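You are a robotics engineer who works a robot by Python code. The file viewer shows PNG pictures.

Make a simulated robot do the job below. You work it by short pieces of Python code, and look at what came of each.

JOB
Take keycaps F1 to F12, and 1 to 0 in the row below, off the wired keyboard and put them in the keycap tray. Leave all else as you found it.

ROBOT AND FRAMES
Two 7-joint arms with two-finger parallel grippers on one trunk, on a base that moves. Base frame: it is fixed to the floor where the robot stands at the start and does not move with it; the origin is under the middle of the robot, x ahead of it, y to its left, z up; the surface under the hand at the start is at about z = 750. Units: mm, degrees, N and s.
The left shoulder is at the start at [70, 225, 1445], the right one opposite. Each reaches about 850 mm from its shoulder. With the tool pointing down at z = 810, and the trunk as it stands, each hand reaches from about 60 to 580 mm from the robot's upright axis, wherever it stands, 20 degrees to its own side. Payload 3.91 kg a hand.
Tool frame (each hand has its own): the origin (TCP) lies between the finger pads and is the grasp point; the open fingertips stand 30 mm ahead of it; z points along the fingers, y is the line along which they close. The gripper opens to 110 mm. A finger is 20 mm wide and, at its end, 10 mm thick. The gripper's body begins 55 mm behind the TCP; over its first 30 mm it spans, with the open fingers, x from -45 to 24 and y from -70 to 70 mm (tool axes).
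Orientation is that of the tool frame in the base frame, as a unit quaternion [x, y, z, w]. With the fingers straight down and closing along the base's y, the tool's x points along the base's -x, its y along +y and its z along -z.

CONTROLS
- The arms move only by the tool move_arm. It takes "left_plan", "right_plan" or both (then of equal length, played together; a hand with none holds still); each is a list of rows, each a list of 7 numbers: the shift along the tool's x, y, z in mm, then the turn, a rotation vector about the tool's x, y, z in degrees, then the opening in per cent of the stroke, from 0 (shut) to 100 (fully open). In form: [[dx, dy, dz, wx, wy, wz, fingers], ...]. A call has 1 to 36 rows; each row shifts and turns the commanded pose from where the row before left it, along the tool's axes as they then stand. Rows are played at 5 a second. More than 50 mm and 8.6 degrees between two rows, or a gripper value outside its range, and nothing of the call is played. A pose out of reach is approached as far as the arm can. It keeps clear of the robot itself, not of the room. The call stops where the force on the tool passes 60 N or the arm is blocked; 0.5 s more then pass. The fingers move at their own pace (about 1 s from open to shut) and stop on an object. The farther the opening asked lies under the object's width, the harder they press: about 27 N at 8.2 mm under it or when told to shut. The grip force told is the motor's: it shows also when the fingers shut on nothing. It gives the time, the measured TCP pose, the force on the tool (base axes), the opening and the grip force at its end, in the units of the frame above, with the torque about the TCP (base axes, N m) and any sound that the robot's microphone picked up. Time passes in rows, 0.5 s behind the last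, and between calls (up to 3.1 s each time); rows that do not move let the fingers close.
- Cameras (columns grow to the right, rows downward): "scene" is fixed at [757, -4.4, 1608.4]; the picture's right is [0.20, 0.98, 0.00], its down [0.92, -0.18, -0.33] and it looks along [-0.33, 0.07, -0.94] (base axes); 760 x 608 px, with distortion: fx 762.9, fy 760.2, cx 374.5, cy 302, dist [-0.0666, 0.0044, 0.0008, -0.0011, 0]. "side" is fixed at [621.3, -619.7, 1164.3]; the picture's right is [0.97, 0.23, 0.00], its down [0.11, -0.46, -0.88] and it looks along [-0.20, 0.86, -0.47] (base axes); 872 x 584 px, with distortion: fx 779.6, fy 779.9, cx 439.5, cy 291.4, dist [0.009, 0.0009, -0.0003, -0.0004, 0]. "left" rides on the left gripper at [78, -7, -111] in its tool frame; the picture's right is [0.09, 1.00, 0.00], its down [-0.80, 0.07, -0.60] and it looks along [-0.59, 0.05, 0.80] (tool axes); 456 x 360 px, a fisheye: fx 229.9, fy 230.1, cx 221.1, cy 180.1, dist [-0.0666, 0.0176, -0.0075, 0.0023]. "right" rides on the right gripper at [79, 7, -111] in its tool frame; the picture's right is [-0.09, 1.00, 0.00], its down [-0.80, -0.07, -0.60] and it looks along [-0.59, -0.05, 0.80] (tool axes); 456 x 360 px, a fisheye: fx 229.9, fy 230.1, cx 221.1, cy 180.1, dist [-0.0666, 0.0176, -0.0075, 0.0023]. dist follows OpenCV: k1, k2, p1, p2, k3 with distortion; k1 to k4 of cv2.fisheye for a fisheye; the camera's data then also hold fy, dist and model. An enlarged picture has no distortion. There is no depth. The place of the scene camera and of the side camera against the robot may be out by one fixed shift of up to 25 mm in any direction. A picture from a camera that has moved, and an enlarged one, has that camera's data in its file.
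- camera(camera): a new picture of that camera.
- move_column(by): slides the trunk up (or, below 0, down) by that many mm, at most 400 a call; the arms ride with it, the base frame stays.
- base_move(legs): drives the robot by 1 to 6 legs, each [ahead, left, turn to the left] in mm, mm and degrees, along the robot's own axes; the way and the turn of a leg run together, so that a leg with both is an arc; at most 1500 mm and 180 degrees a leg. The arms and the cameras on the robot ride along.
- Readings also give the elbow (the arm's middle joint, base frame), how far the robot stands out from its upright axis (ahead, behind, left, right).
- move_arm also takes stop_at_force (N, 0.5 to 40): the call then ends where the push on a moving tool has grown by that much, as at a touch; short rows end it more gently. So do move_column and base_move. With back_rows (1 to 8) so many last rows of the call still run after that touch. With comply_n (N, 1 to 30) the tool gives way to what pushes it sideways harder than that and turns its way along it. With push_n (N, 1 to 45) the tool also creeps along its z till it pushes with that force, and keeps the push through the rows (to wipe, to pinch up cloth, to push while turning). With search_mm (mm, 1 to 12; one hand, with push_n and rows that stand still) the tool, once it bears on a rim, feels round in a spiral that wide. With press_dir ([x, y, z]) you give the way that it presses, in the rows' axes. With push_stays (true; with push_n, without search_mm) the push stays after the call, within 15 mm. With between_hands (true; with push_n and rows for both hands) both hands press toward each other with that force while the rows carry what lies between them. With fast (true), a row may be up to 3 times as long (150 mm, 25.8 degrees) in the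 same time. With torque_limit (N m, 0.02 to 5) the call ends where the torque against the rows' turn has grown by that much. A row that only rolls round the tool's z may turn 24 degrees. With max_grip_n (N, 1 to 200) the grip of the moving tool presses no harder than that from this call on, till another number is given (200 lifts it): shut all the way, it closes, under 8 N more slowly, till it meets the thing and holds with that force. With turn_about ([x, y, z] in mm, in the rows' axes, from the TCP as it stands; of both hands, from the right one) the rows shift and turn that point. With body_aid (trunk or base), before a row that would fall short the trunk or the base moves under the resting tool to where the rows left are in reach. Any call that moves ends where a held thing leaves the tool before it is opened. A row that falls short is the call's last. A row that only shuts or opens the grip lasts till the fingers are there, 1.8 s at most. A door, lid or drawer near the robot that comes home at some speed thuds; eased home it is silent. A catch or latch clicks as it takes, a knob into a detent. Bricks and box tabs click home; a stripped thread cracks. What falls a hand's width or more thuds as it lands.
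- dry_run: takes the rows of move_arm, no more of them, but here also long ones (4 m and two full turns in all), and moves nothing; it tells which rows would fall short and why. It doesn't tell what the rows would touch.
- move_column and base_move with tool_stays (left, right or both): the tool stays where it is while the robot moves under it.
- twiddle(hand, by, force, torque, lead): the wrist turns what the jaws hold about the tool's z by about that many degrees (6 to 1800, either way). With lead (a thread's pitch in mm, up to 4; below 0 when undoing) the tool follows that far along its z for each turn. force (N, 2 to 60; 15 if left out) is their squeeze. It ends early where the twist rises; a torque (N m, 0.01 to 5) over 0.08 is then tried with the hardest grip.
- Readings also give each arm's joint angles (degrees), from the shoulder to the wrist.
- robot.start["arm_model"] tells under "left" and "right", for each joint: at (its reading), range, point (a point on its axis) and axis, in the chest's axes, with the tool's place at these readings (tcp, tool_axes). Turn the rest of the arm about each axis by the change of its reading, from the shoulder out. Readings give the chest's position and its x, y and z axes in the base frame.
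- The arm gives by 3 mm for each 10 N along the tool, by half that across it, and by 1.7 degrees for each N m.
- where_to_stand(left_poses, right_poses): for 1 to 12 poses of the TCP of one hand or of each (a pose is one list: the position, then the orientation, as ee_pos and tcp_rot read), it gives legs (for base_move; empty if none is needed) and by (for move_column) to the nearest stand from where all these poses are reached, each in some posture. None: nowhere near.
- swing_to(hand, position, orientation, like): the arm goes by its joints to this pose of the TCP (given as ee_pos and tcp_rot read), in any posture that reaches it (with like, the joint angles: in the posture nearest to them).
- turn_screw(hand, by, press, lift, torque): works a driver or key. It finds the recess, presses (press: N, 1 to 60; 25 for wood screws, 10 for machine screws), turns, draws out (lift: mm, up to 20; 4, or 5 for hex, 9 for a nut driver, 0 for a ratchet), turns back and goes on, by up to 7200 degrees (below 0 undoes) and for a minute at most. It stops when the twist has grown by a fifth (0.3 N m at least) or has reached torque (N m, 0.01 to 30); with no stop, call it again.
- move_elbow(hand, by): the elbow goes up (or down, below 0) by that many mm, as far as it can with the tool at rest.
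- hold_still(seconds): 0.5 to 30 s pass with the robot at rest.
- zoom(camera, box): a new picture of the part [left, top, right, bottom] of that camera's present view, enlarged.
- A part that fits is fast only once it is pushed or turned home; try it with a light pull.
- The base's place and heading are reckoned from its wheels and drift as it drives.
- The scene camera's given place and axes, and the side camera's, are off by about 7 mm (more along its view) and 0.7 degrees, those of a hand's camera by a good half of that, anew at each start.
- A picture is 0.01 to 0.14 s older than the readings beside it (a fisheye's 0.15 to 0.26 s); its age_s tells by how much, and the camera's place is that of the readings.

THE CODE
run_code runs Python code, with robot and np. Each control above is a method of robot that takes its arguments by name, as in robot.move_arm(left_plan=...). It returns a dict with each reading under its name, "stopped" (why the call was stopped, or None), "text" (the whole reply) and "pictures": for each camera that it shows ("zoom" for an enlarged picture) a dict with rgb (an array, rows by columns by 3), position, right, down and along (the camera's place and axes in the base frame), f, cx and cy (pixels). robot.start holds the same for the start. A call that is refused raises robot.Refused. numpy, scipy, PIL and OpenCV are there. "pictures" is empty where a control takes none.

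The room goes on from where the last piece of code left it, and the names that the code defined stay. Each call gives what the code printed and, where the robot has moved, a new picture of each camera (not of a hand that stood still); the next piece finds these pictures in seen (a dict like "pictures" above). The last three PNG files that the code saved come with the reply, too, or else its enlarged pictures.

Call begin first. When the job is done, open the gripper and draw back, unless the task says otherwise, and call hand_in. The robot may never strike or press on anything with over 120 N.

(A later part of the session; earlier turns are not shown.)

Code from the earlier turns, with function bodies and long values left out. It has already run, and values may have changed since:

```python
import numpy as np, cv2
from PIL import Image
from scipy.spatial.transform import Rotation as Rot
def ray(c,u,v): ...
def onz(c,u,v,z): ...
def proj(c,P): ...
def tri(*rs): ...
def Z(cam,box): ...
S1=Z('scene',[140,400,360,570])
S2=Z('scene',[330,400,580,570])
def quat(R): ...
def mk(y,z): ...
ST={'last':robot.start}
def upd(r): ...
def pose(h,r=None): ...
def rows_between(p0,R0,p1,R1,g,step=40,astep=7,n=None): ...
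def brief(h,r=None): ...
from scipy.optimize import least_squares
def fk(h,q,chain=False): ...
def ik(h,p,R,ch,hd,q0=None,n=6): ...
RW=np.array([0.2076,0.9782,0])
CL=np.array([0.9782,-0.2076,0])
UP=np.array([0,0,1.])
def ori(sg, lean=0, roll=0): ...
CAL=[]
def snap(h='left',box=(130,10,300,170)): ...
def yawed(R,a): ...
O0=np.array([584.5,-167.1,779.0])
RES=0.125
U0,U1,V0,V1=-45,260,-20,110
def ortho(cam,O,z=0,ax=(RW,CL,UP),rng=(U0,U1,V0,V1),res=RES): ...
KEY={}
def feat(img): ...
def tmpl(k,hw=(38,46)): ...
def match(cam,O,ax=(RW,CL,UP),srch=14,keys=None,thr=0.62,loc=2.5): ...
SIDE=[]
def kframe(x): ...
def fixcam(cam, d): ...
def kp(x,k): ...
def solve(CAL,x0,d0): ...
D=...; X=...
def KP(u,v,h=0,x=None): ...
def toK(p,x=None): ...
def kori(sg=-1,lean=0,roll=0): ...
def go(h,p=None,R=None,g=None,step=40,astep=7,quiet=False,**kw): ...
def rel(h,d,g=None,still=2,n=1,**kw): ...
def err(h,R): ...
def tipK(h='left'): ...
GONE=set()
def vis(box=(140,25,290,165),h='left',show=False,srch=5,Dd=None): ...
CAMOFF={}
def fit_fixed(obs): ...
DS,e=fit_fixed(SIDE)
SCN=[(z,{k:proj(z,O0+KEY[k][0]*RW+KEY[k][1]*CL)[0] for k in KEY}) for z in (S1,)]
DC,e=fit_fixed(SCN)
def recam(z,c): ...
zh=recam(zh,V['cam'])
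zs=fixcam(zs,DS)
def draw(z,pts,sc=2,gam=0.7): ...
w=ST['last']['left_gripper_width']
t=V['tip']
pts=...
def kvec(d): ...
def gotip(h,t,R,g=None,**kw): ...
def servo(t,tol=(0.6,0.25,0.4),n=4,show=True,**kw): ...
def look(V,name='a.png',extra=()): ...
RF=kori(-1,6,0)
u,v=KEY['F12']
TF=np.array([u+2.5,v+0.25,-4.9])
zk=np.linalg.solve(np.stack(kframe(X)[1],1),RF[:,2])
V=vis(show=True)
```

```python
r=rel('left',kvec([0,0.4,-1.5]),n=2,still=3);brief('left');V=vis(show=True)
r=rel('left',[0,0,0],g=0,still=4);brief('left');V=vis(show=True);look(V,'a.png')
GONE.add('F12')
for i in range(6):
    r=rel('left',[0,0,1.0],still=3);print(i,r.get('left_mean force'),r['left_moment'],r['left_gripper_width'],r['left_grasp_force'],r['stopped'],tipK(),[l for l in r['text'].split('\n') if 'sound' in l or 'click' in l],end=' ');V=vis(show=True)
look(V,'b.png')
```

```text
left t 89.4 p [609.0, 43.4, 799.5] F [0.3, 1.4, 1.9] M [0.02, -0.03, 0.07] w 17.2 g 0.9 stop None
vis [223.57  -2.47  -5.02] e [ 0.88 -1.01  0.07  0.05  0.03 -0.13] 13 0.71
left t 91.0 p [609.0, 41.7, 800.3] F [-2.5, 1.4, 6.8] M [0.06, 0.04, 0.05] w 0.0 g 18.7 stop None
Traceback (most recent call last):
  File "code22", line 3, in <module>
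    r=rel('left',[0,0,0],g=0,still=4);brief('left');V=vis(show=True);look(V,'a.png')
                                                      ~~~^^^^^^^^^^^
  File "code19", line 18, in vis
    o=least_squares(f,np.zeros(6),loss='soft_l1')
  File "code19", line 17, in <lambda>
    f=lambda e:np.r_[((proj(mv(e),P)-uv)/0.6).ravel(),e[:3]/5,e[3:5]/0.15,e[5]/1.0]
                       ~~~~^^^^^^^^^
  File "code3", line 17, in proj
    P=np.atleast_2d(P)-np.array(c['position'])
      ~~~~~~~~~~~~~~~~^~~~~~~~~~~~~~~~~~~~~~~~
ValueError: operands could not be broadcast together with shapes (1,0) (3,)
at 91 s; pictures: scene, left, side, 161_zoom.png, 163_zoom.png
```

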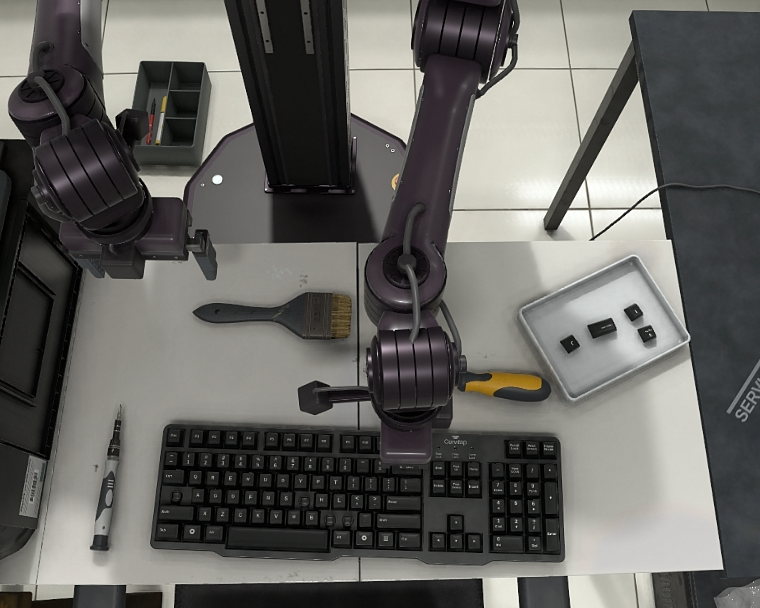

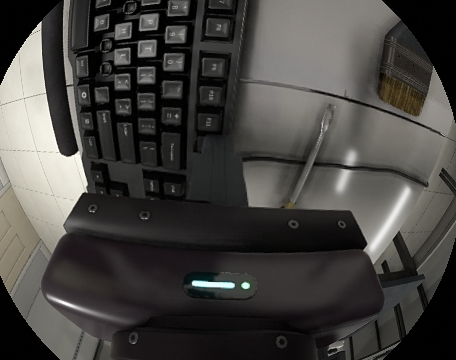

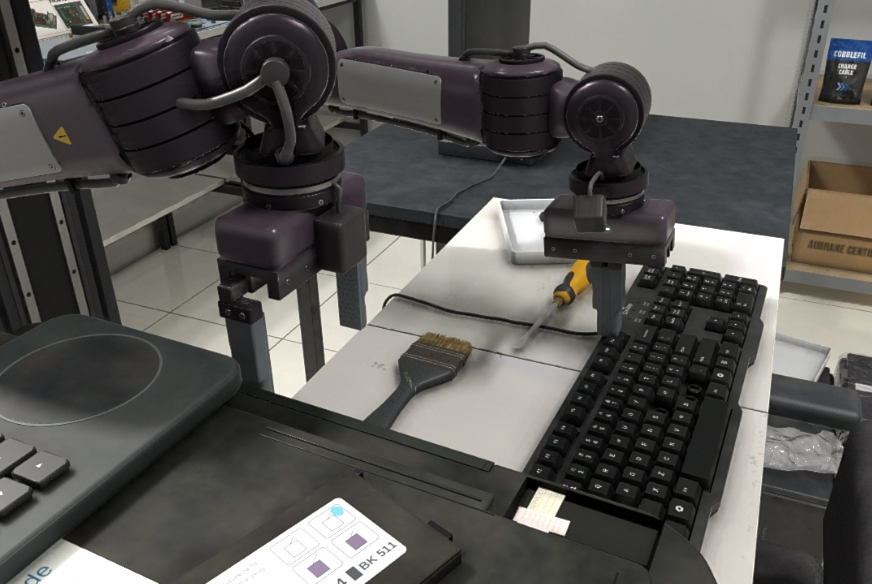

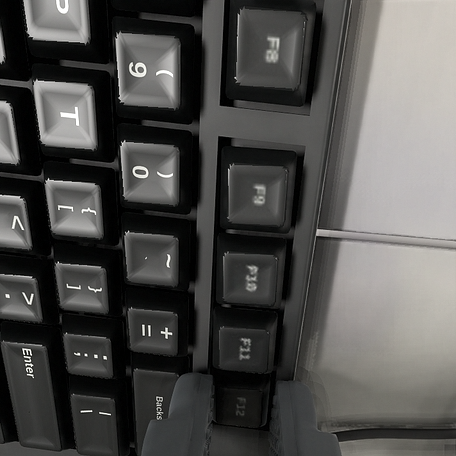

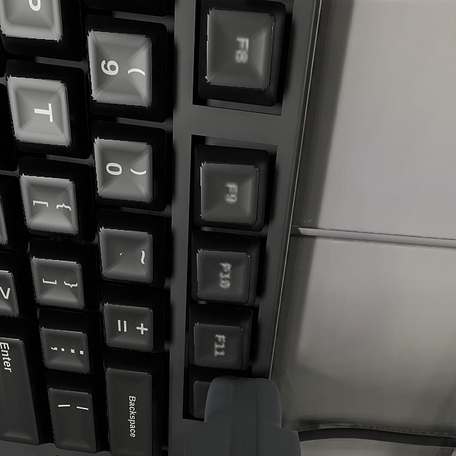

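```python
GONE.discard('F12')
z1=Z('side',[560,250,800,410])
r=rel('left',[0,0,8],n=16,still=2);brief('left');print(r['text'][-200:])
r=rel('left',[0,0,14],n=4,still=3);brief('left')
z2=Z('side',[560,250,800,410])
Image.fromarray(np.vstack([draw(z1,[],1.2),draw(z2,[],1.2)])).save('a.png')
```

```text
left t 94.7 p [611.3, 42.1, 806.1] F [-0.6, 0.4, 0.7] M [0.0, -0.02, -0.02] w 0.0 g 18.6 stop None
heading: [71.9, -16.0, -11.3]
stands out: [567.0, 265.0, 281.0, 282.0]
chest position: [76.2, -13.9, 1279.7]
chest axes: [[0.9794, -0.2021, -0.0028], [0.2021, 0.9794, -0.0001], [0.0028, -0.0004, 1.0]]
left t 96.2 p [611.5, 44.0, 820.3] F [-0.7, 0.1, 0.0] M [0.03, -0.04, 0.0] w 0.0 g 19.1 stop None
at 96 s; pictures: scene, left, side, a.png
```

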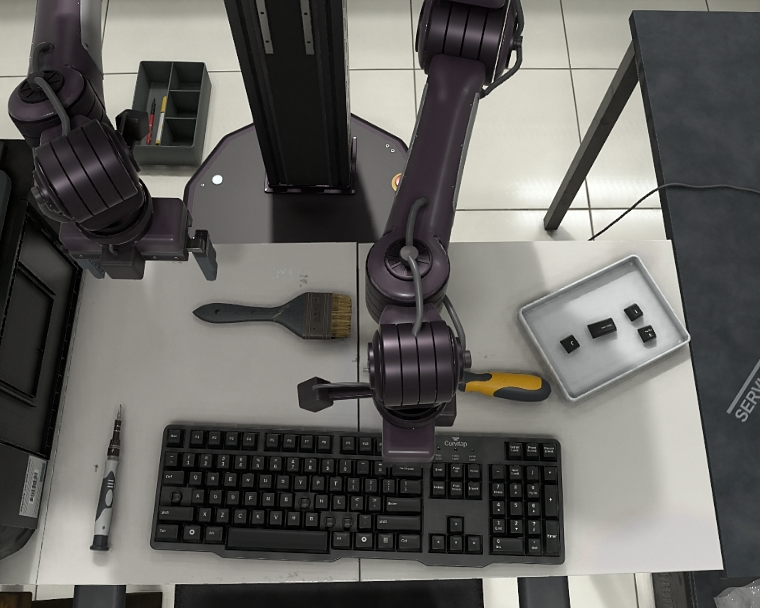

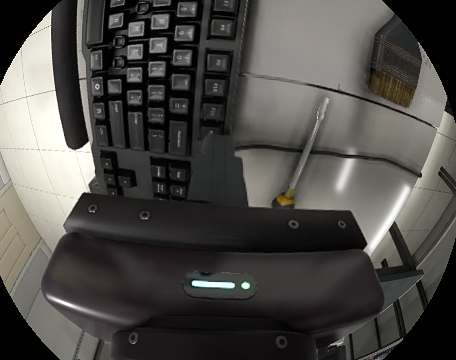

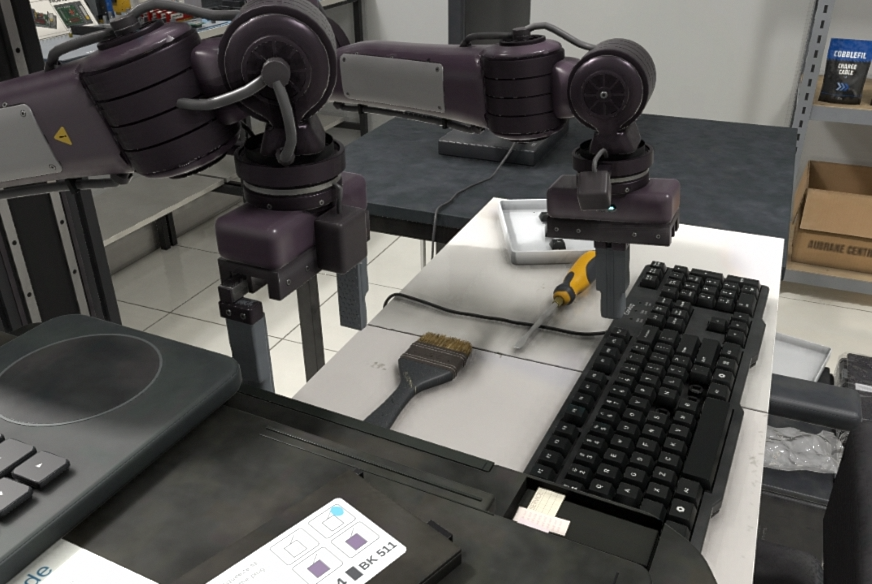

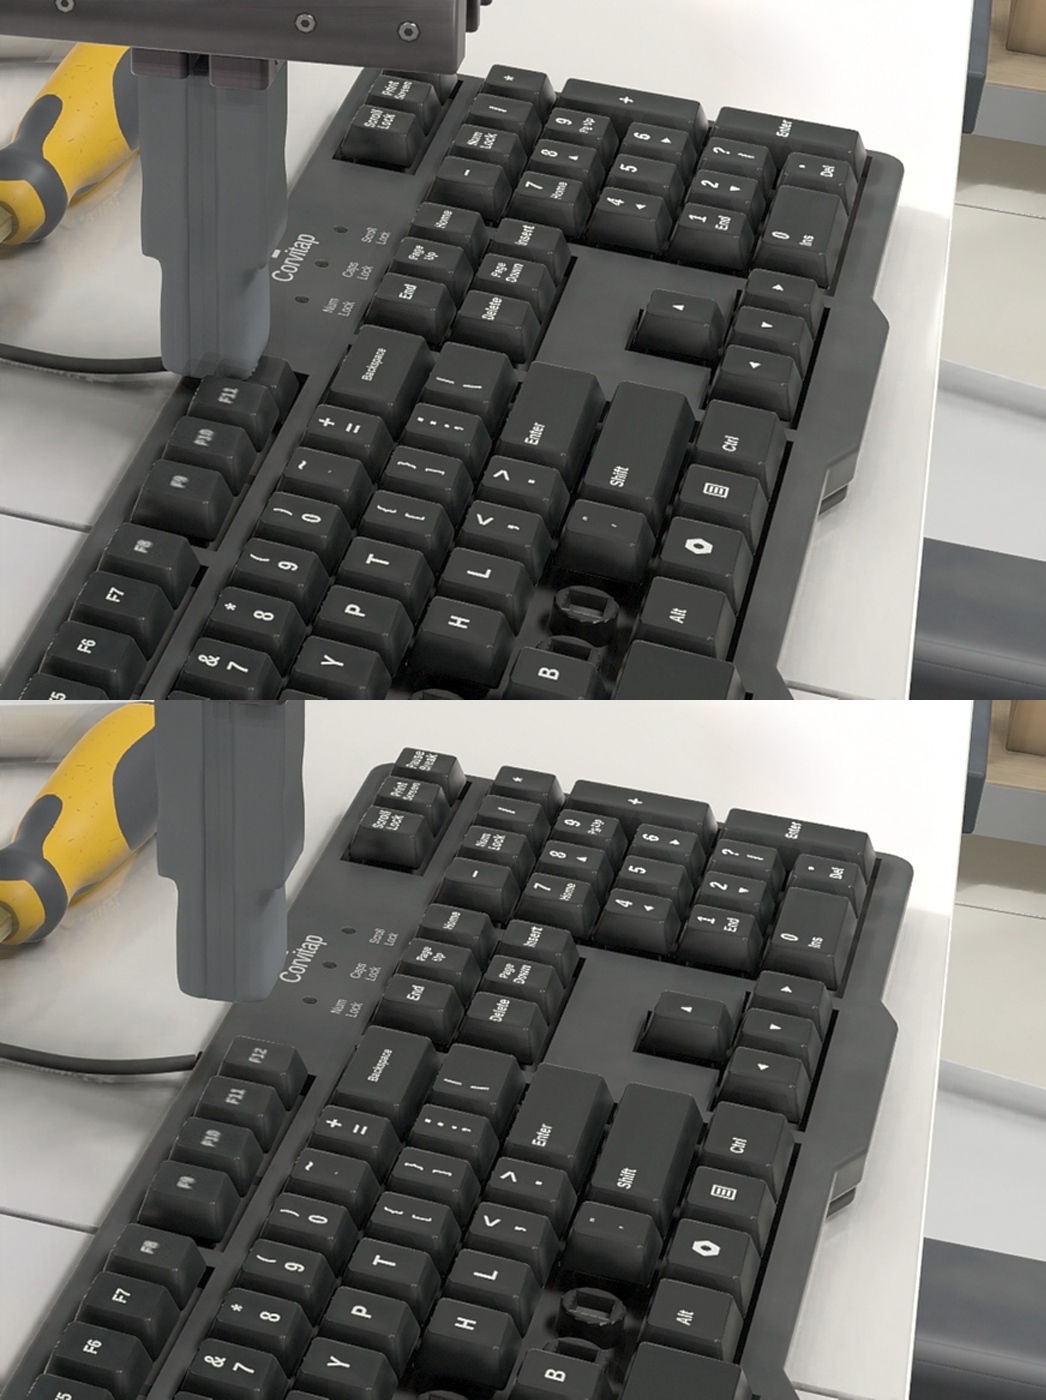

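```python
import os,glob
fs=sorted(glob.glob('*zoom.png'));print(fs[-14:])
im=Image.open('161_zoom.png');print(im.info)
```

```text
[]
Traceback (most recent call last):
  File "code24", line 4, in <module>
    im=Image.open('161_zoom.png');print(im.info)
FileNotFoundError: [Errno 2] No such file or directory: '161_zoom.png'
at 96 s; pictures: none, as the robot has not moved
```

```python
print(os.getcwd(),os.listdir('.'))
# V is the last good view (just before closing)
def keyheights(V):
    out={}
    for k,uv in V['m'].items():
        o,d=ray(V['cam'],*uv);o=toK(o);d=toK(KP(0,0,0)+d)
        s=(KEY[k][0]-o[0])/d[0];q=o+s*d;out[k]=(round(float(q[1]-KEY[k][1]),2),round(float(q[2]),2))
    return out
print(keyheights(V))
XINIT=X.copy()
def reloc(srch=16,box=(140,25,290,165),apply=True):
    # new planar pose of the keyboard from the hand camera (noise of readings ~0.7 mm)
    global X
    z=Z('left',box);cam=fixcam(z,D);O,ax=kframe(X)
    m,sh=match(cam,O,ax,srch=srch,loc=3,keys=[k for k in KEY if k not in GONE]);ks=list(m);uv=np.array([m[k] for k in ks])
    def mkx(e):
        x=X.copy();x[:2]+=e[:2];x[5]+=e[2];return x
    def f(e):
        c=dict(cam);c['position']=cam['position']+[0,0,e[3]]
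        return np.r_[((proj(c,[kp(mkx(e),k) for k in ks])-uv)/0.6).ravel(),e[3]/1]
    o=least_squares(f,np.zeros(4),loss='soft_l1');print('reloc',sh,len(ks),o.x,np.sqrt(np.mean(o.fun**2)))
    if apply: X=mkx(o.x)
reloc()
print(toK(KP(0,0),XINIT),toK(KP(220,0),XINIT),toK(KP(400,0),XINIT))
V=vis(show=True);print(keyheights(V))
```

```text
/workdir/runs/start0 ['now.json', '.link', '.new', 'a.png', '.mark', 'c.png', '.shown', 'printed.txt', 'pics', 'b.png']
{'F8': (0.01, -0.32), 'F9': (-0.05, 0.17), 'F10': (-0.01, 0.11), 'F11': (-0.02, 0.05), 'F12': (-0.04, -2.2), '9': (0.04, -0.04), '0': (0.01, -0.02), '-': (0.04, 0.06), '=': (0.03, -0.01), 'T': (0.17, -0.41), '[': (0.04, -0.04), ']': (0.07, -0.05), ';': (0.04, -0.03)}
reloc (np.float64(0.0), np.float64(6.75)) 15 [ 2.91  0.16 -1.3   0.95] 0.24538338753004726
[0.74 2.82 0.01] [220.68   7.83   0.03] [400.63  11.92   0.04]
vis [224.4  -10.11  15.96] e [-0.02 -0.01  1.05  0.01 -0.   -0.  ] 13 0.07
{'F8': (0.05, -0.49), 'F9': (-0.04, 0.17), 'F10': (-0.02, 0.1), 'F11': (-0.04, 0.04), 'F12': (-0.0, -0.11), '9': (0.22, -0.79), '0': (-0.03, 0.06), '-': (0.04, 0.07), '=': (-0.01, -0.0), 'T': (-0.05, 0.14), '[': (-0.04, 0.08), ']': (0.02, -0.0), ';': (0.0, -0.03)}
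at 96 s; pictures: 170_zoom.png, 171_zoom.png
```

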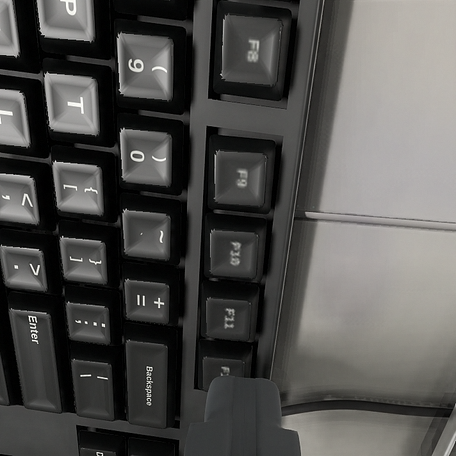

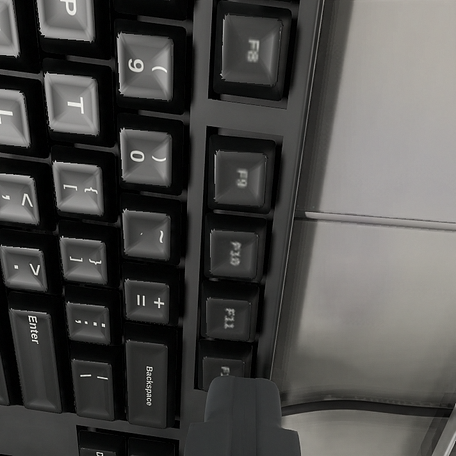

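```python
KEY['BS']=(228.5,23.0)
def servo(t,tol=(0.6,0.2,0.35),n=5,show=False,gain=0.85,**kw):
    for i in range(n):
        V=vis(**kw);d=np.array(t)-V['tip']
        if show: print('  servo',V['tip'],V['n'],round(V['rms'],2))
        if np.all(np.abs(d)<tol) or i==n-1: break
        assert np.linalg.norm(d)<12 and V['n']>=4,(d,V['n'])
        rel('left',kvec(d*gain),n=2,still=3)
    return V
def kh(V,ks): 
    o=keyheights(V);return {k:o[k][1] for k in ks if k in o}
RF=kori(-1,6,0)
u,v=KEY['F8']
gotip('left',[u+2,v-2,14],RF,g=20);rel('left',[0,0,0],still=3)
w=ST['last']['left_gripper_width'];print(w)
s6,c6=np.sin(np.radians(6)),np.cos(np.radians(6))
for off in (9.2,8.4):
    V=servo([u+2,v+off-w/2*c6,2-w/2*s6]);print('start',V['tip'])
    for d in (1,2,3,4,5):
        t=np.array([u+2,v+off-w/2*c6,-d-w/2*s6]);dd=t-V['tip']
        r=rel('left',kvec(dd),n=2,still=3);V=vis()
        print(off,'far v %.2f d %.2f'%(V['tip'][1]+w/2*c6-v,-V['tip'][2]-w/2*s6),kh(V,['F8','8','9','F7']),r['left_mean force'],r['left_grasp_force'])
    rel('left',[0,0,7],n=3,still=3)
```

```text
left t 97.4 p [596.5, -41.5, 821.4] F [-0.4, 0.4, -0.1] M [0.0, -0.01, 0.01] w 22.0 g 0.2 stop None
22.0
Traceback (most recent call last):
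  File "code26", line 19, in <module>
    V=servo([u+2,v+off-w/2*c6,2-w/2*s6]);print('start',V['tip'])
  File "code26", line 8, in servo
    assert np.linalg.norm(d)<12 and V['n']>=4,(d,V['n'])
           ^^^^^^^^^^^^^^^^^^^^^^^^^^^^^^^^^^
AssertionError: (array([  1.13,   1.67, -16.62]), 19)
at 98 s; pictures: scene, left, side, 174_zoom.png
```

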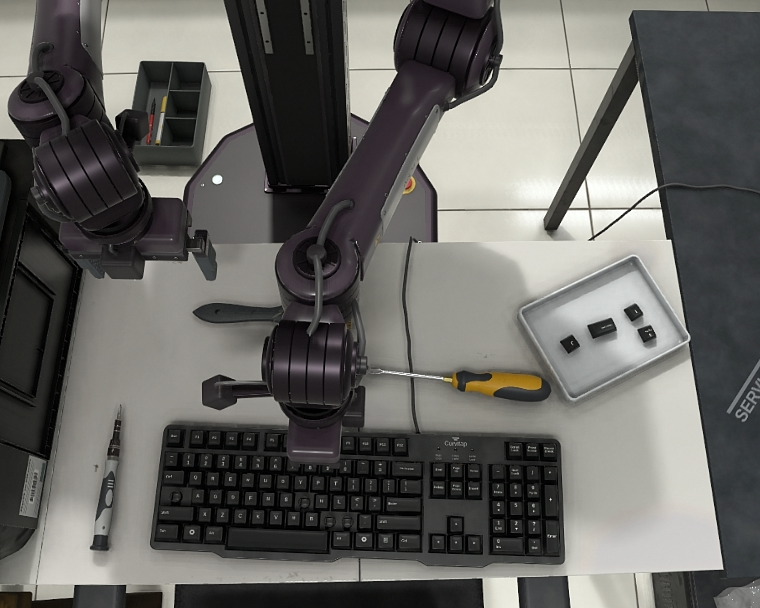

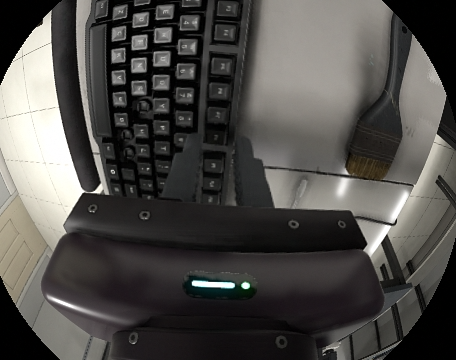

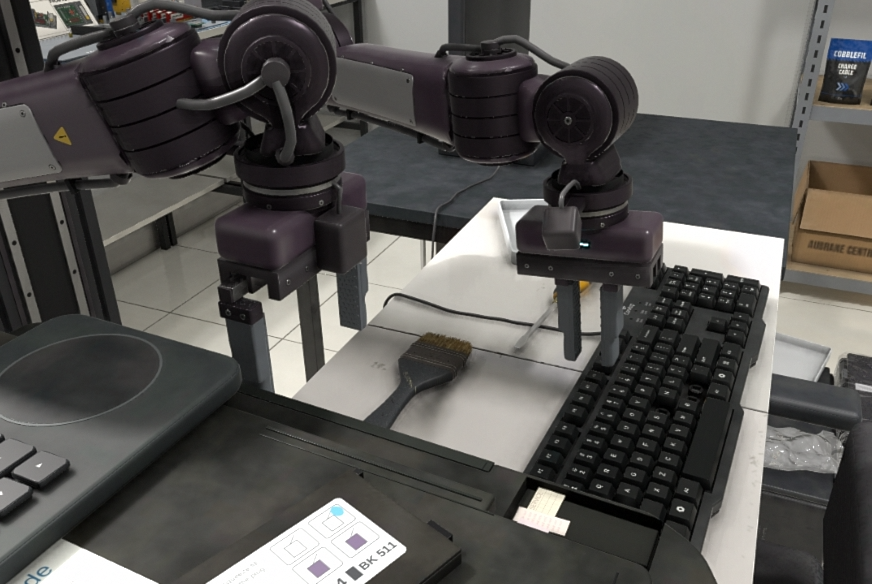

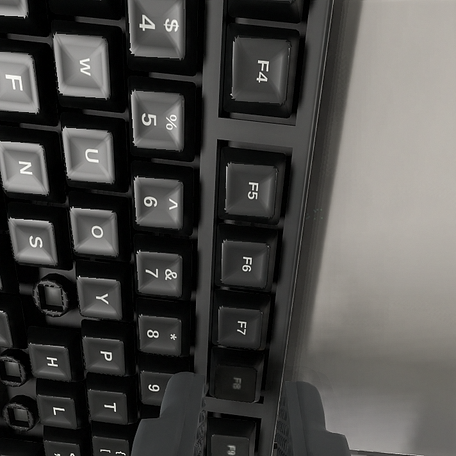

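```python
def servo(t,tol=(0.6,0.2,0.35),n=5,show=False,gain=0.85,**kw):
    for i in range(n):
        V=vis(**kw);d=np.array(t)-V['tip']
        if show: print('  servo',V['tip'],V['n'],round(V['rms'],2))
        if np.all(np.abs(d)<tol) or i==n-1: break
        assert np.linalg.norm(d)<25 and V['n']>=4,(d,V['n'])
        rel('left',kvec(d*gain),n=2,still=3)
    return V
for off in (9.2,8.4):
    V=servo([u+2,v+off-w/2*c6,2-w/2*s6]);print('start',V['tip'])
    for d in (1,2,3,4,5):
        t=np.array([u+2,v+off-w/2*c6,-d-w/2*s6]);dd=t-V['tip']
        r=rel('left',kvec(dd),n=2,still=3);V=vis()
        print(off,'far v %.2f d %.2f'%(V['tip'][1]+w/2*c6-v,-V['tip'][2]-w/2*s6),kh(V,['F8','8','9','F7']),r['left_mean force'],r['left_grasp_force'])
    look(V,'a.png' if off>9 else 'b.png')
    rel('left',[0,0,7],n=3,still=3)
```

```text
start [139.75  -3.38   0.06]
9.2 far v 8.42 d 0.66 {'F8': -0.06, '8': -0.02, '9': -0.03, 'F7': -0.08} [0.08, -0.03, -0.11] 0.1
9.2 far v 8.79 d 1.80 {'F8': -0.04, '8': -0.5, '9': -0.52, 'F7': 0.16} [-1.08, 2.29, 0.8] 0.1
9.2 far v 8.09 d 2.54 {'F8': -1.02, '8': 0.05, '9': -0.0, 'F7': 0.13} [0.05, 1.11, 0.58] 0.3
9.2 far v 8.54 d 4.07 {'F8': -2.36, '8': -1.5, '9': -1.59, 'F7': 0.29} [-1.88, 0.58, 1.68] 0.1
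9.2 far v 8.69 d 4.50 {'F8': -2.76, '8': -2.13, '9': -2.17, 'F7': 0.35} [-2.92, -0.7, 2.07] 0.0
Traceback (most recent call last):
  File "code27", line 11, in <module>
    V=servo([u+2,v+off-w/2*c6,2-w/2*s6]);print('start',V['tip'])
  File "code27", line 7, in servo
    assert np.linalg.norm(d)<25 and V['n']>=4,(d,V['n'])
           ^^^^^^^^^^^^^^^^^^^^^^^^^^^^^^^^^^
AssertionError: (array([ 0.8 , -0.14,  0.3 ]), 2)
at 109 s; pictures: scene, left, side, a.png
```

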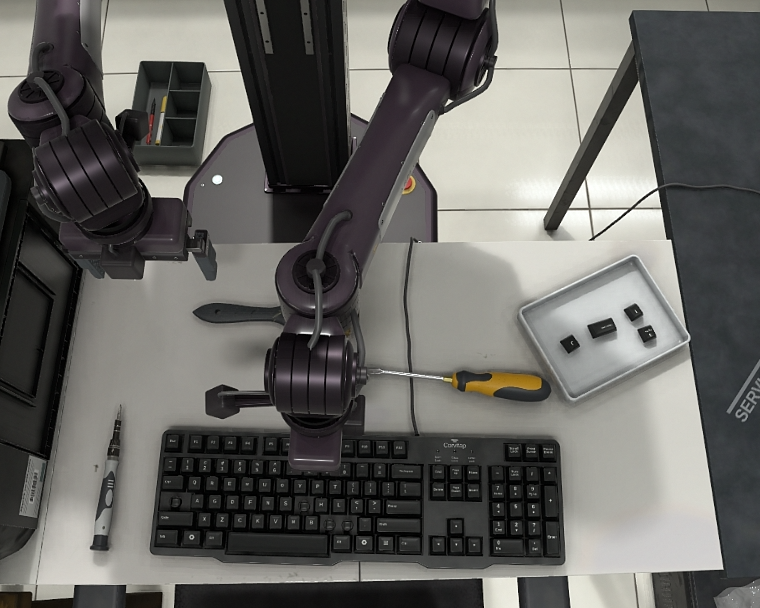

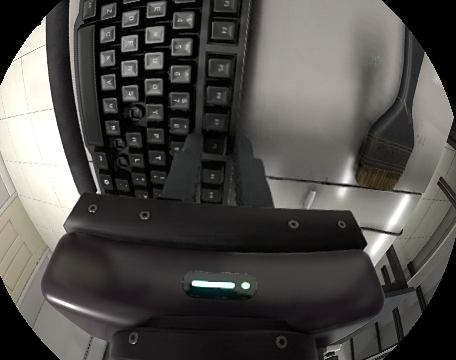

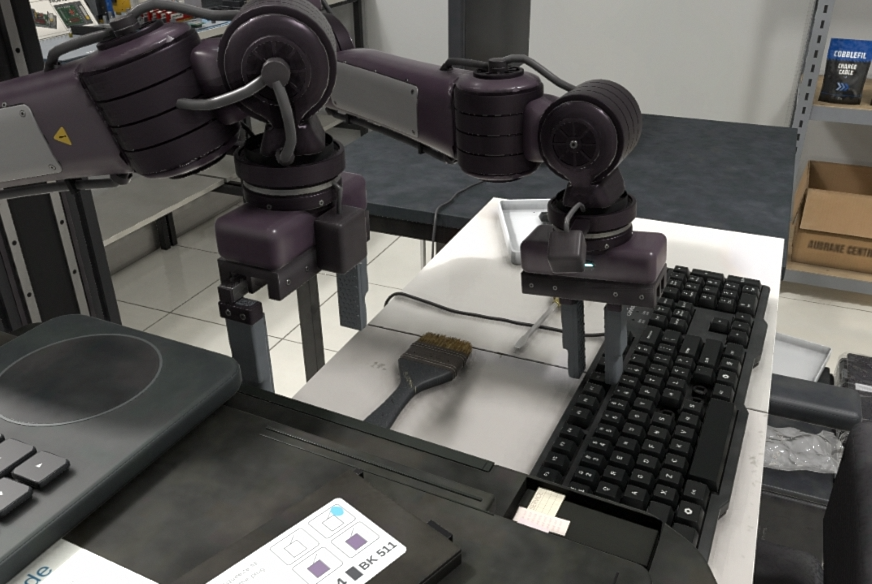

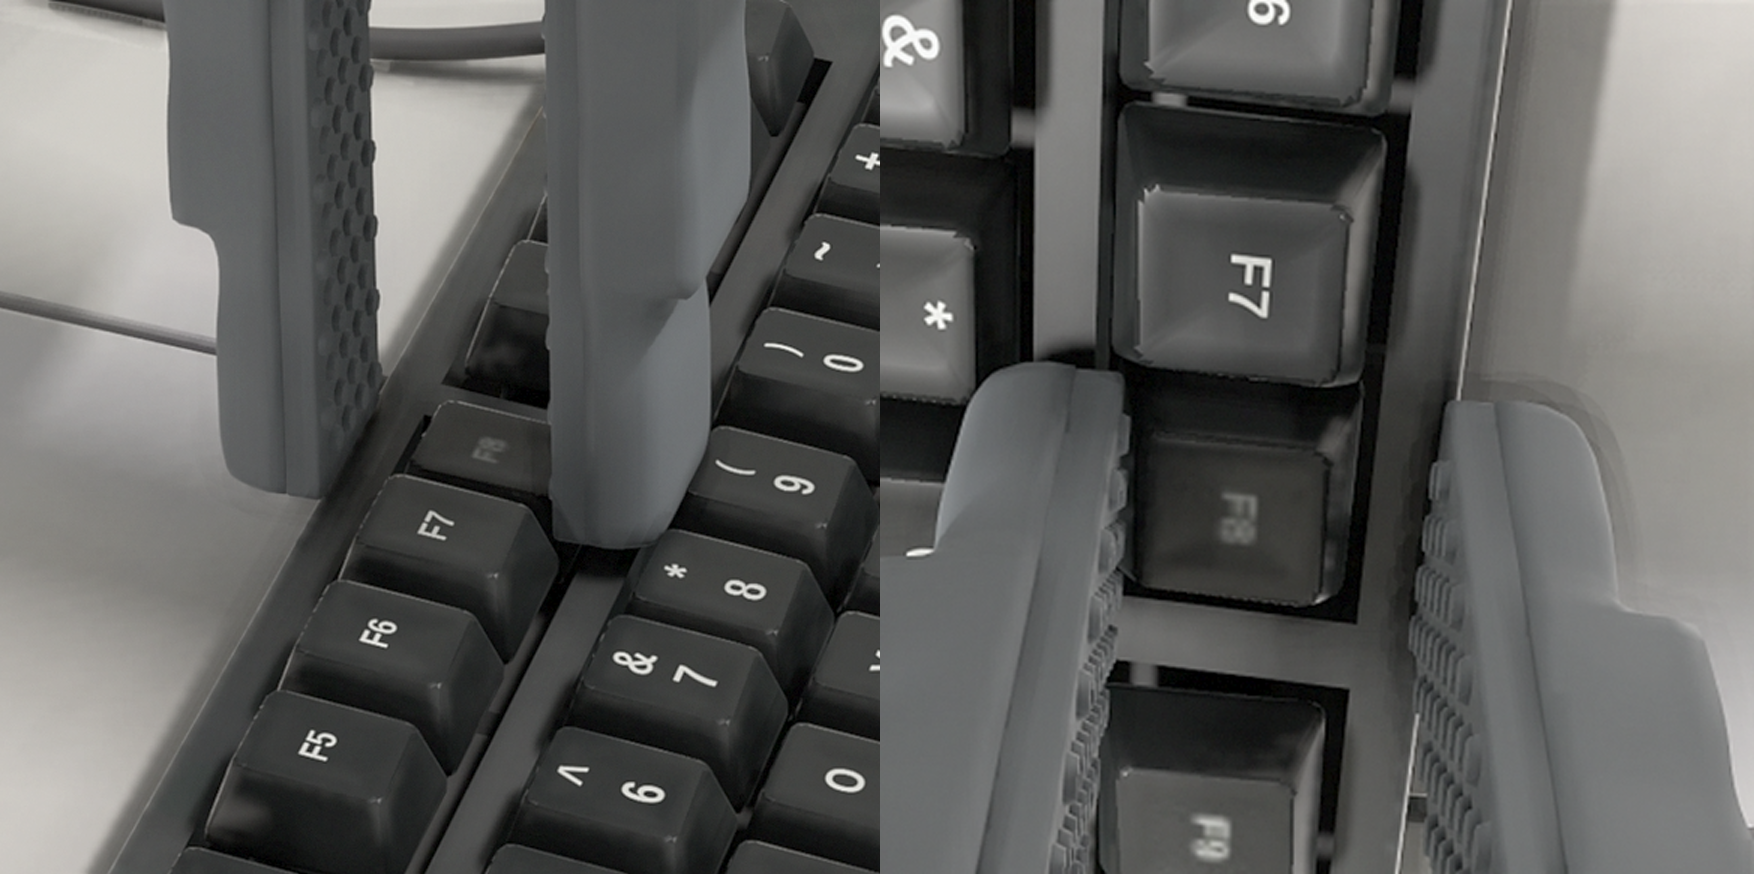

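```python
rel('left',[0,0,5],n=2,still=3)
reloc();print(toK(KP(0,0),XINIT),toK(KP(220,0),XINIT),toK(KP(400,0),XINIT))
def vis2(**kw):
    global X
    V=vis(srch=9,**kw)
    return V
R0=kori(-1,0,0)
gotip('left',[u+2,v-4,6],R0,g=26);rel('left',[0,0,0],still=3)
w=ST['last']['left_gripper_width'];print(w)
for off in (6.0,7.2,8.0,8.8,9.6,10.4):
    V=servo([u+2,v+off-w/2,2],n=4,srch=8)
    r=rel('left',[0,0,-5],n=5,still=3);V=vis(srch=8);o=kh(V,['F8','8','9','F7'])
    print('far v %.2f d %.2f'%(V['tip'][1]+w/2-v,-V['tip'][2]),o,'eng %.2f'%(-V['tip'][2]+o.get('F8',np.nan)),r['left_mean force'])
    rel('left',[0,0,5],n=3,still=3)
```

```text
reloc (np.float64(-2.125), np.float64(5.0)) 18 [ 6.11 -3.21  0.6   1.88] 0.3640265836592323
[-1.2   9.45  0.06] [218.79  12.15   0.07] [398.77  14.36   0.08]
left t 111.6 p [602.6, -43.2, 810.9] F [0.1, 0.1, -0.2] M [0.04, 0.01, 0.0] w 28.9 g 0.0 stop None
28.9
far v 6.10 d 2.08 {'F8': -2.78, '8': 0.04, '9': 0.02, 'F7': 0.02} eng -0.70 [-0.05, 0.13, 0.56]
far v 6.06 d 2.38 {'8': -0.0, '9': -0.07, 'F7': -0.05} eng nan [0.26, 0.4, 0.76]
far v 7.73 d 2.45 {'F8': -2.38, '8': 0.05, '9': 0.02, 'F7': 0.05} eng 0.07 [1.84, 0.03, 0.6]
far v 8.91 d 1.61 {'F8': 0.12, '8': -2.49, '9': -2.5, 'F7': 0.14} eng 1.73 [0.51, 1.08, 0.98]
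far v 8.43 d 1.80 {'F8': -0.77, '8': -0.86, '9': -1.1, 'F7': 0.26} eng 1.03 [0.06, 0.34, 1.35]
far v 10.30 d 2.29 {'F8': 0.04, '8': -3.04, 'F7': 0.05} eng 2.33 [0.32, 0.44, 1.07]
at 151 s; pictures: scene, left, side, 258_zoom.png, 260_zoom.png, 262_zoom.png
```

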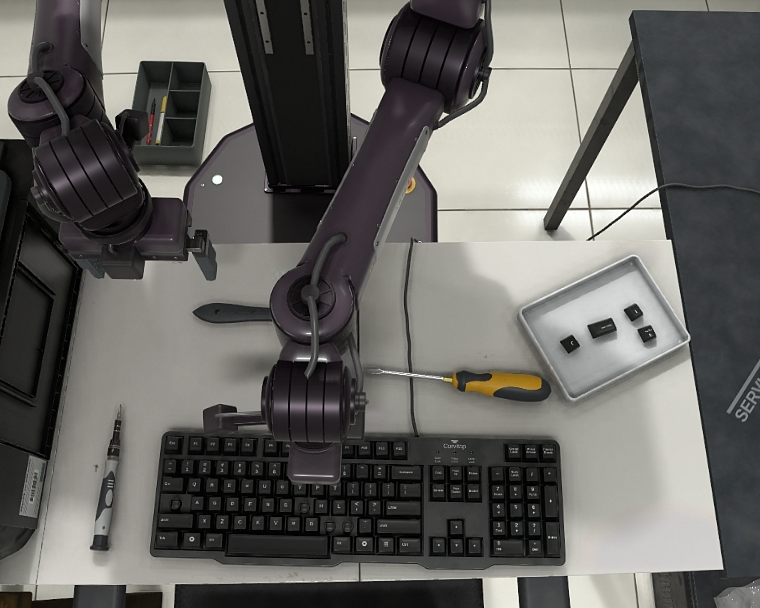

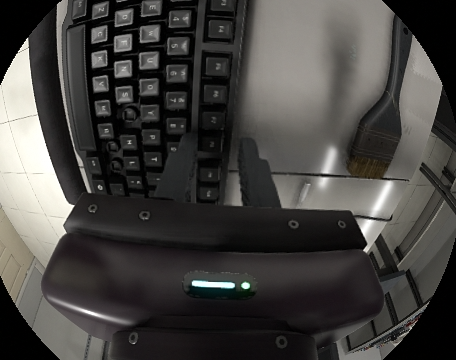

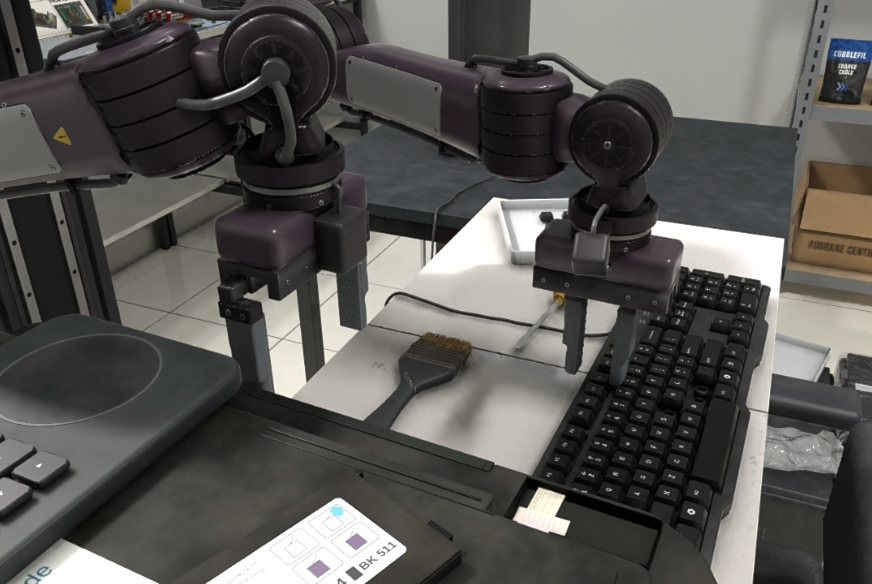

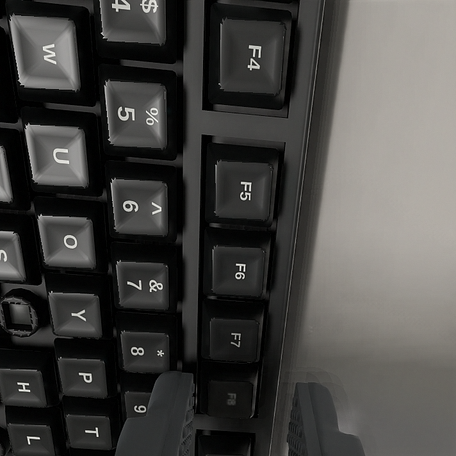

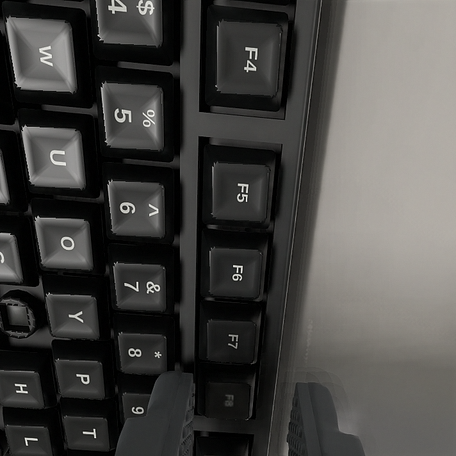

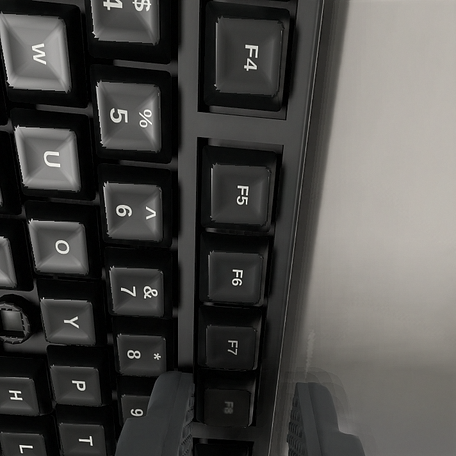

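```python
CAMOFF['left']=CAMOFF['left']-np.array([1.0,0,0])
def rori(roll=0,lean=0):
    R=mk(RW,[0,0,-1])
    R=Rot.from_rotvec(-CL*roll,degrees=True).as_matrix()@R
    R=Rot.from_rotvec(-RW*lean,degrees=True).as_matrix()@R
    return Rot.from_euler('z',X[5],degrees=True).as_matrix()@R
rel('left',[0,0,30],n=2,still=0)
u,v=KEY['F12'];RR=rori(8)
gotip('left',[u,v,35],RR,g=16.8);print(ST['last']['left_joint angles'])
gotip('left',[u,v,12],RR);rel('left',[0,0,0],still=3)
BOX=(140,85,305,205)
V=vis(box=BOX,show=True,srch=8);print(list(V['m']),ST['last']['left_gripper_width'])
Image.fromarray(draw(Z('left',BOX),[],2)).save('a.png')
```

```text
left t 155.2 p [624.6, 40.3, 839.1] F [0.4, -0.4, 0.0] M [0.0, 0.01, -0.01] w 17.9 g 0.0 stop None
[23.5, -10.7, 19.8, 73.0, -65.4, -100.4, 50.3]
left t 156.0 p [626.1, 39.2, 817.2] F [-0.7, -0.7, -0.5] M [-0.03, -0.02, 0.0] w 17.9 g 0.1 stop None
vis [218.04  -0.79  12.72] e [-0.61 -2.95  0.48  0.01  0.03 -0.12] 7 0.14
['F9', '0', '-', 'T', '[', ';', 'L'] 17.9
at 157 s; pictures: scene, left, side, a.png
```

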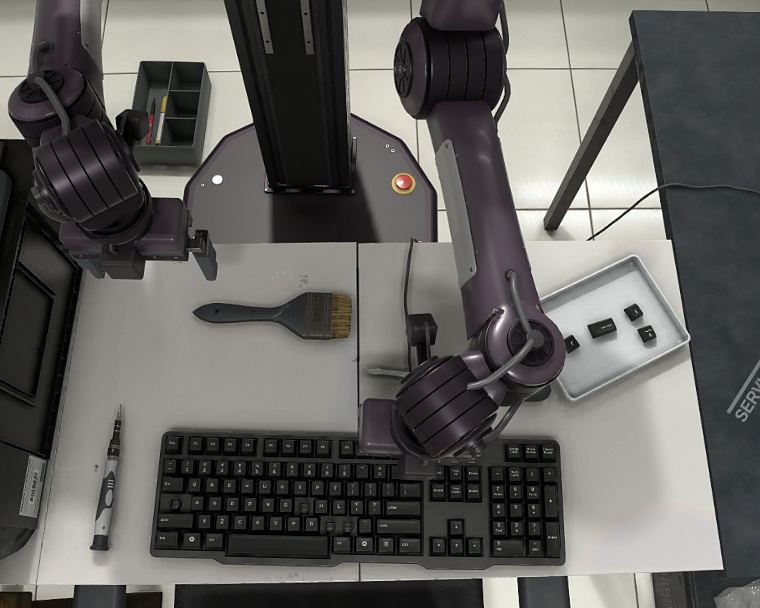

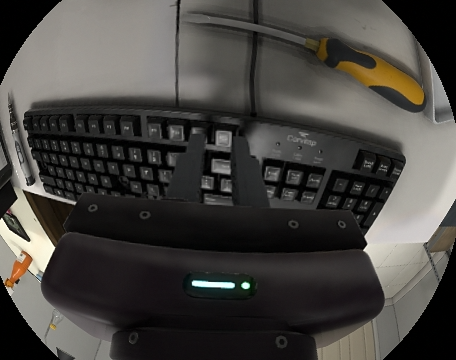

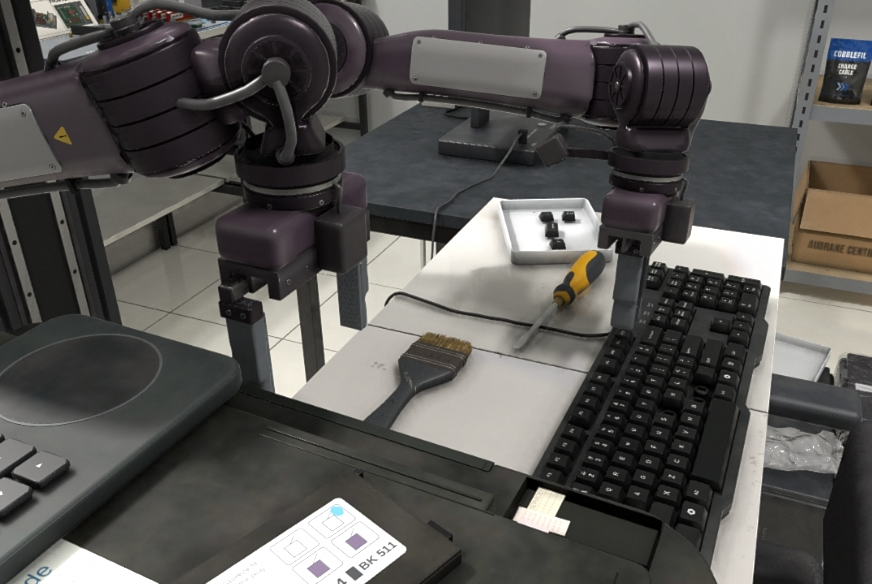

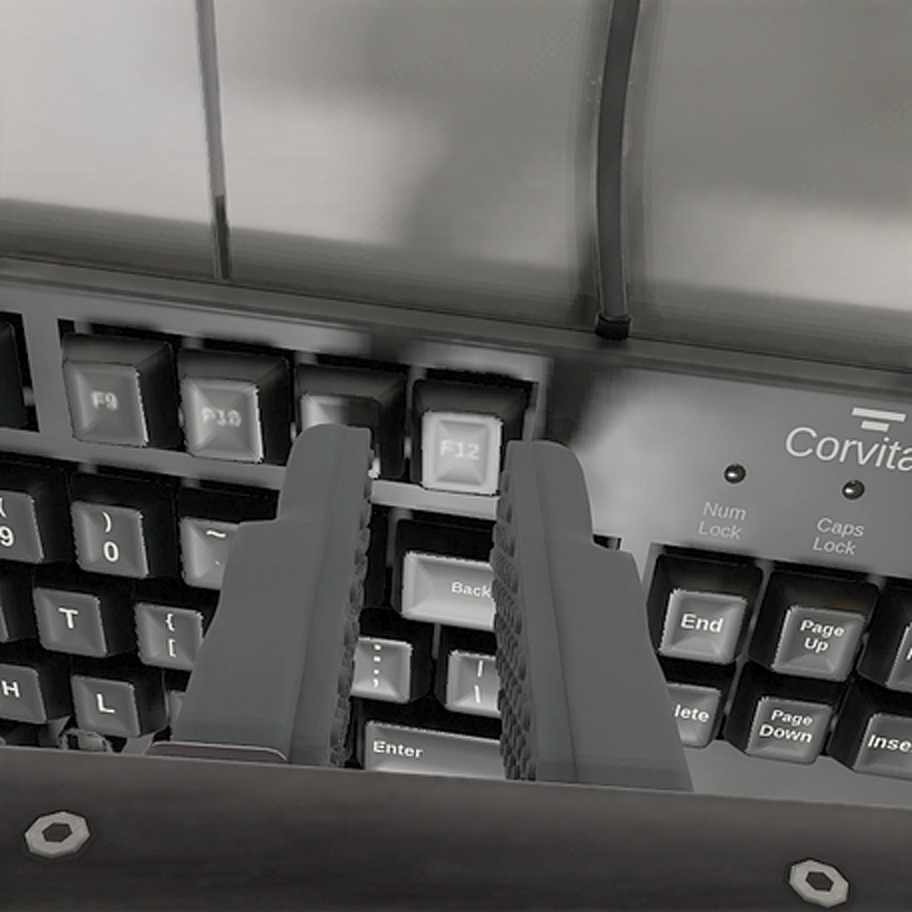

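```python
U1=345
def ortho(cam,O,z=0,ax=(RW,CL,UP),rng=None,res=RES):
    rng=rng or (U0,U1,V0,V1)
    us=np.arange(rng[0],rng[1],res);vs=np.arange(rng[2],rng[3],res)
    st=8
    uu,vv=np.meshgrid(np.arange(0,len(us)+st,st)*res+rng[0],np.arange(0,len(vs)+st,st)*res+rng[2])
    P=O+uu.reshape(-1,1)*ax[0]+vv.reshape(-1,1)*ax[1]+z*ax[2]
    pc=proj(cam,P).astype(np.float32).reshape(*uu.shape,2)
    from scipy.ndimage import map_coordinates
    gx,gy=np.meshgrid(np.arange(len(us),dtype=np.float32)/st,np.arange(len(vs),dtype=np.float32)/st)
    px=cv2.remap(pc,gx,gy,cv2.INTER_LINEAR)
    img=cv2.remap(cam['rgb'],px[...,0],px[...,1],cv2.INTER_CUBIC,borderValue=0)
    h,w=cam['rgb'].shape[:2]
    ok=(px[...,0]>1)&(px[...,0]<w-2)&(px[...,1]>1)&(px[...,1]<h-2)
    return img,ok
i1,k1=ortho(S1,O0);i2,k2=ortho(S2,O0);REF=np.where(k1[...,None],i1,i2);FREF=feat(REF)
for n,uv in dict(End=(328,229),PgUp=(381,228),Home=(433,230),Del=(329,281),PgDn=(382,281),Ins=(435,282),Bsl=(232,280),Enter=(192,333)).items():
    q=onz(S2,*uv,779)-O0;KEY[n]=(float(q@RW),float(q@CL))
def tmpl(k,hw=(34,42)):
    if k[0]=='F' and len(k)>1: hw=(34,24)
    u,v=KEY[k];x=int(round((u-U0)/RES));y=int(round((v-V0)/RES))
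    return FREF[y-hw[1]:y+hw[1]+1,x-hw[0]:x+hw[0]+1],x,y,hw
_vis=vis
def vis(box=None,**kw):
    kw.setdefault('srch',8)
    return _vis(box=box or BOX,**kw)
V=vis(show=True);print(keyheights(V))
ro=np.radians(8);w=17.9
def TR(k,dep=3.0,off=8.8,w=17.9,ro=np.radians(8),dv=0.5):
    u,v=KEY[k];return np.array([u-off+w/2*np.cos(ro),v+dv,-dep-w/2*np.sin(ro)])
T=TR('F12');print(T)
V=servo(T+[0,0,7.5],tol=(0.3,0.6,0.6),show=True)
r=rel('left',[0,0,-7.5],n=8,still=3,stop_at_force=4);brief('left');V=vis(show=True);print(keyheights(V))
look(V)
```

```text
vis [218.13  -0.64  12.77] e [-0.44 -2.89  0.53  0.03  0.09 -0.25] 15 0.17
{'F9': (0.07, -0.26), 'F10': (-0.0, -0.08), 'F12': (-0.23, 0.24), '0': (0.03, -0.03), '-': (0.09, -0.02), 'T': (0.07, -0.04), '[': (-0.05, 0.11), ';': (-0.37, 0.55), 'L': (-0.01, 0.12), 'End': (0.09, -0.2), 'PgUp': (-0.13, 0.06), 'Del': (0.16, -0.17), 'PgDn': (-0.08, 0.19), 'Bsl': (-1.97, 2.43), 'Enter': (-0.55, 0.79)}
[220.94  -1.65  -4.25]
  servo [218.13  -0.64  12.78] 15 0.17
  servo [220.19  -2.21   4.71] 13 0.19
  servo [220.71  -1.19   3.91] 12 0.17
  servo [220.8   -1.21   2.85] 13 0.19
left t 162.5 p [625.6, 40.1, 799.9] F [0.3, 0.5, 0.4] M [-0.04, -0.01, 0.03] w 17.9 g 0.0 stop None
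vis [221.33  -0.81  -4.37] e [-0.72 -2.54  0.3   0.03  0.03 -0.38] 9 0.36
{'F10': (0.03, -0.13), 'F12': (-0.35, 0.4), '-': (0.05, 0.04), '[': (0.02, 0.05), 'BS': (3.91, -4.79), 'End': (0.27, -0.38), 'PgUp': (0.04, -0.11), 'PgDn': (0.02, 0.04), 'Bsl': (-1.47, 1.73)}
at 163 s; pictures: scene, left, side, a.png
```

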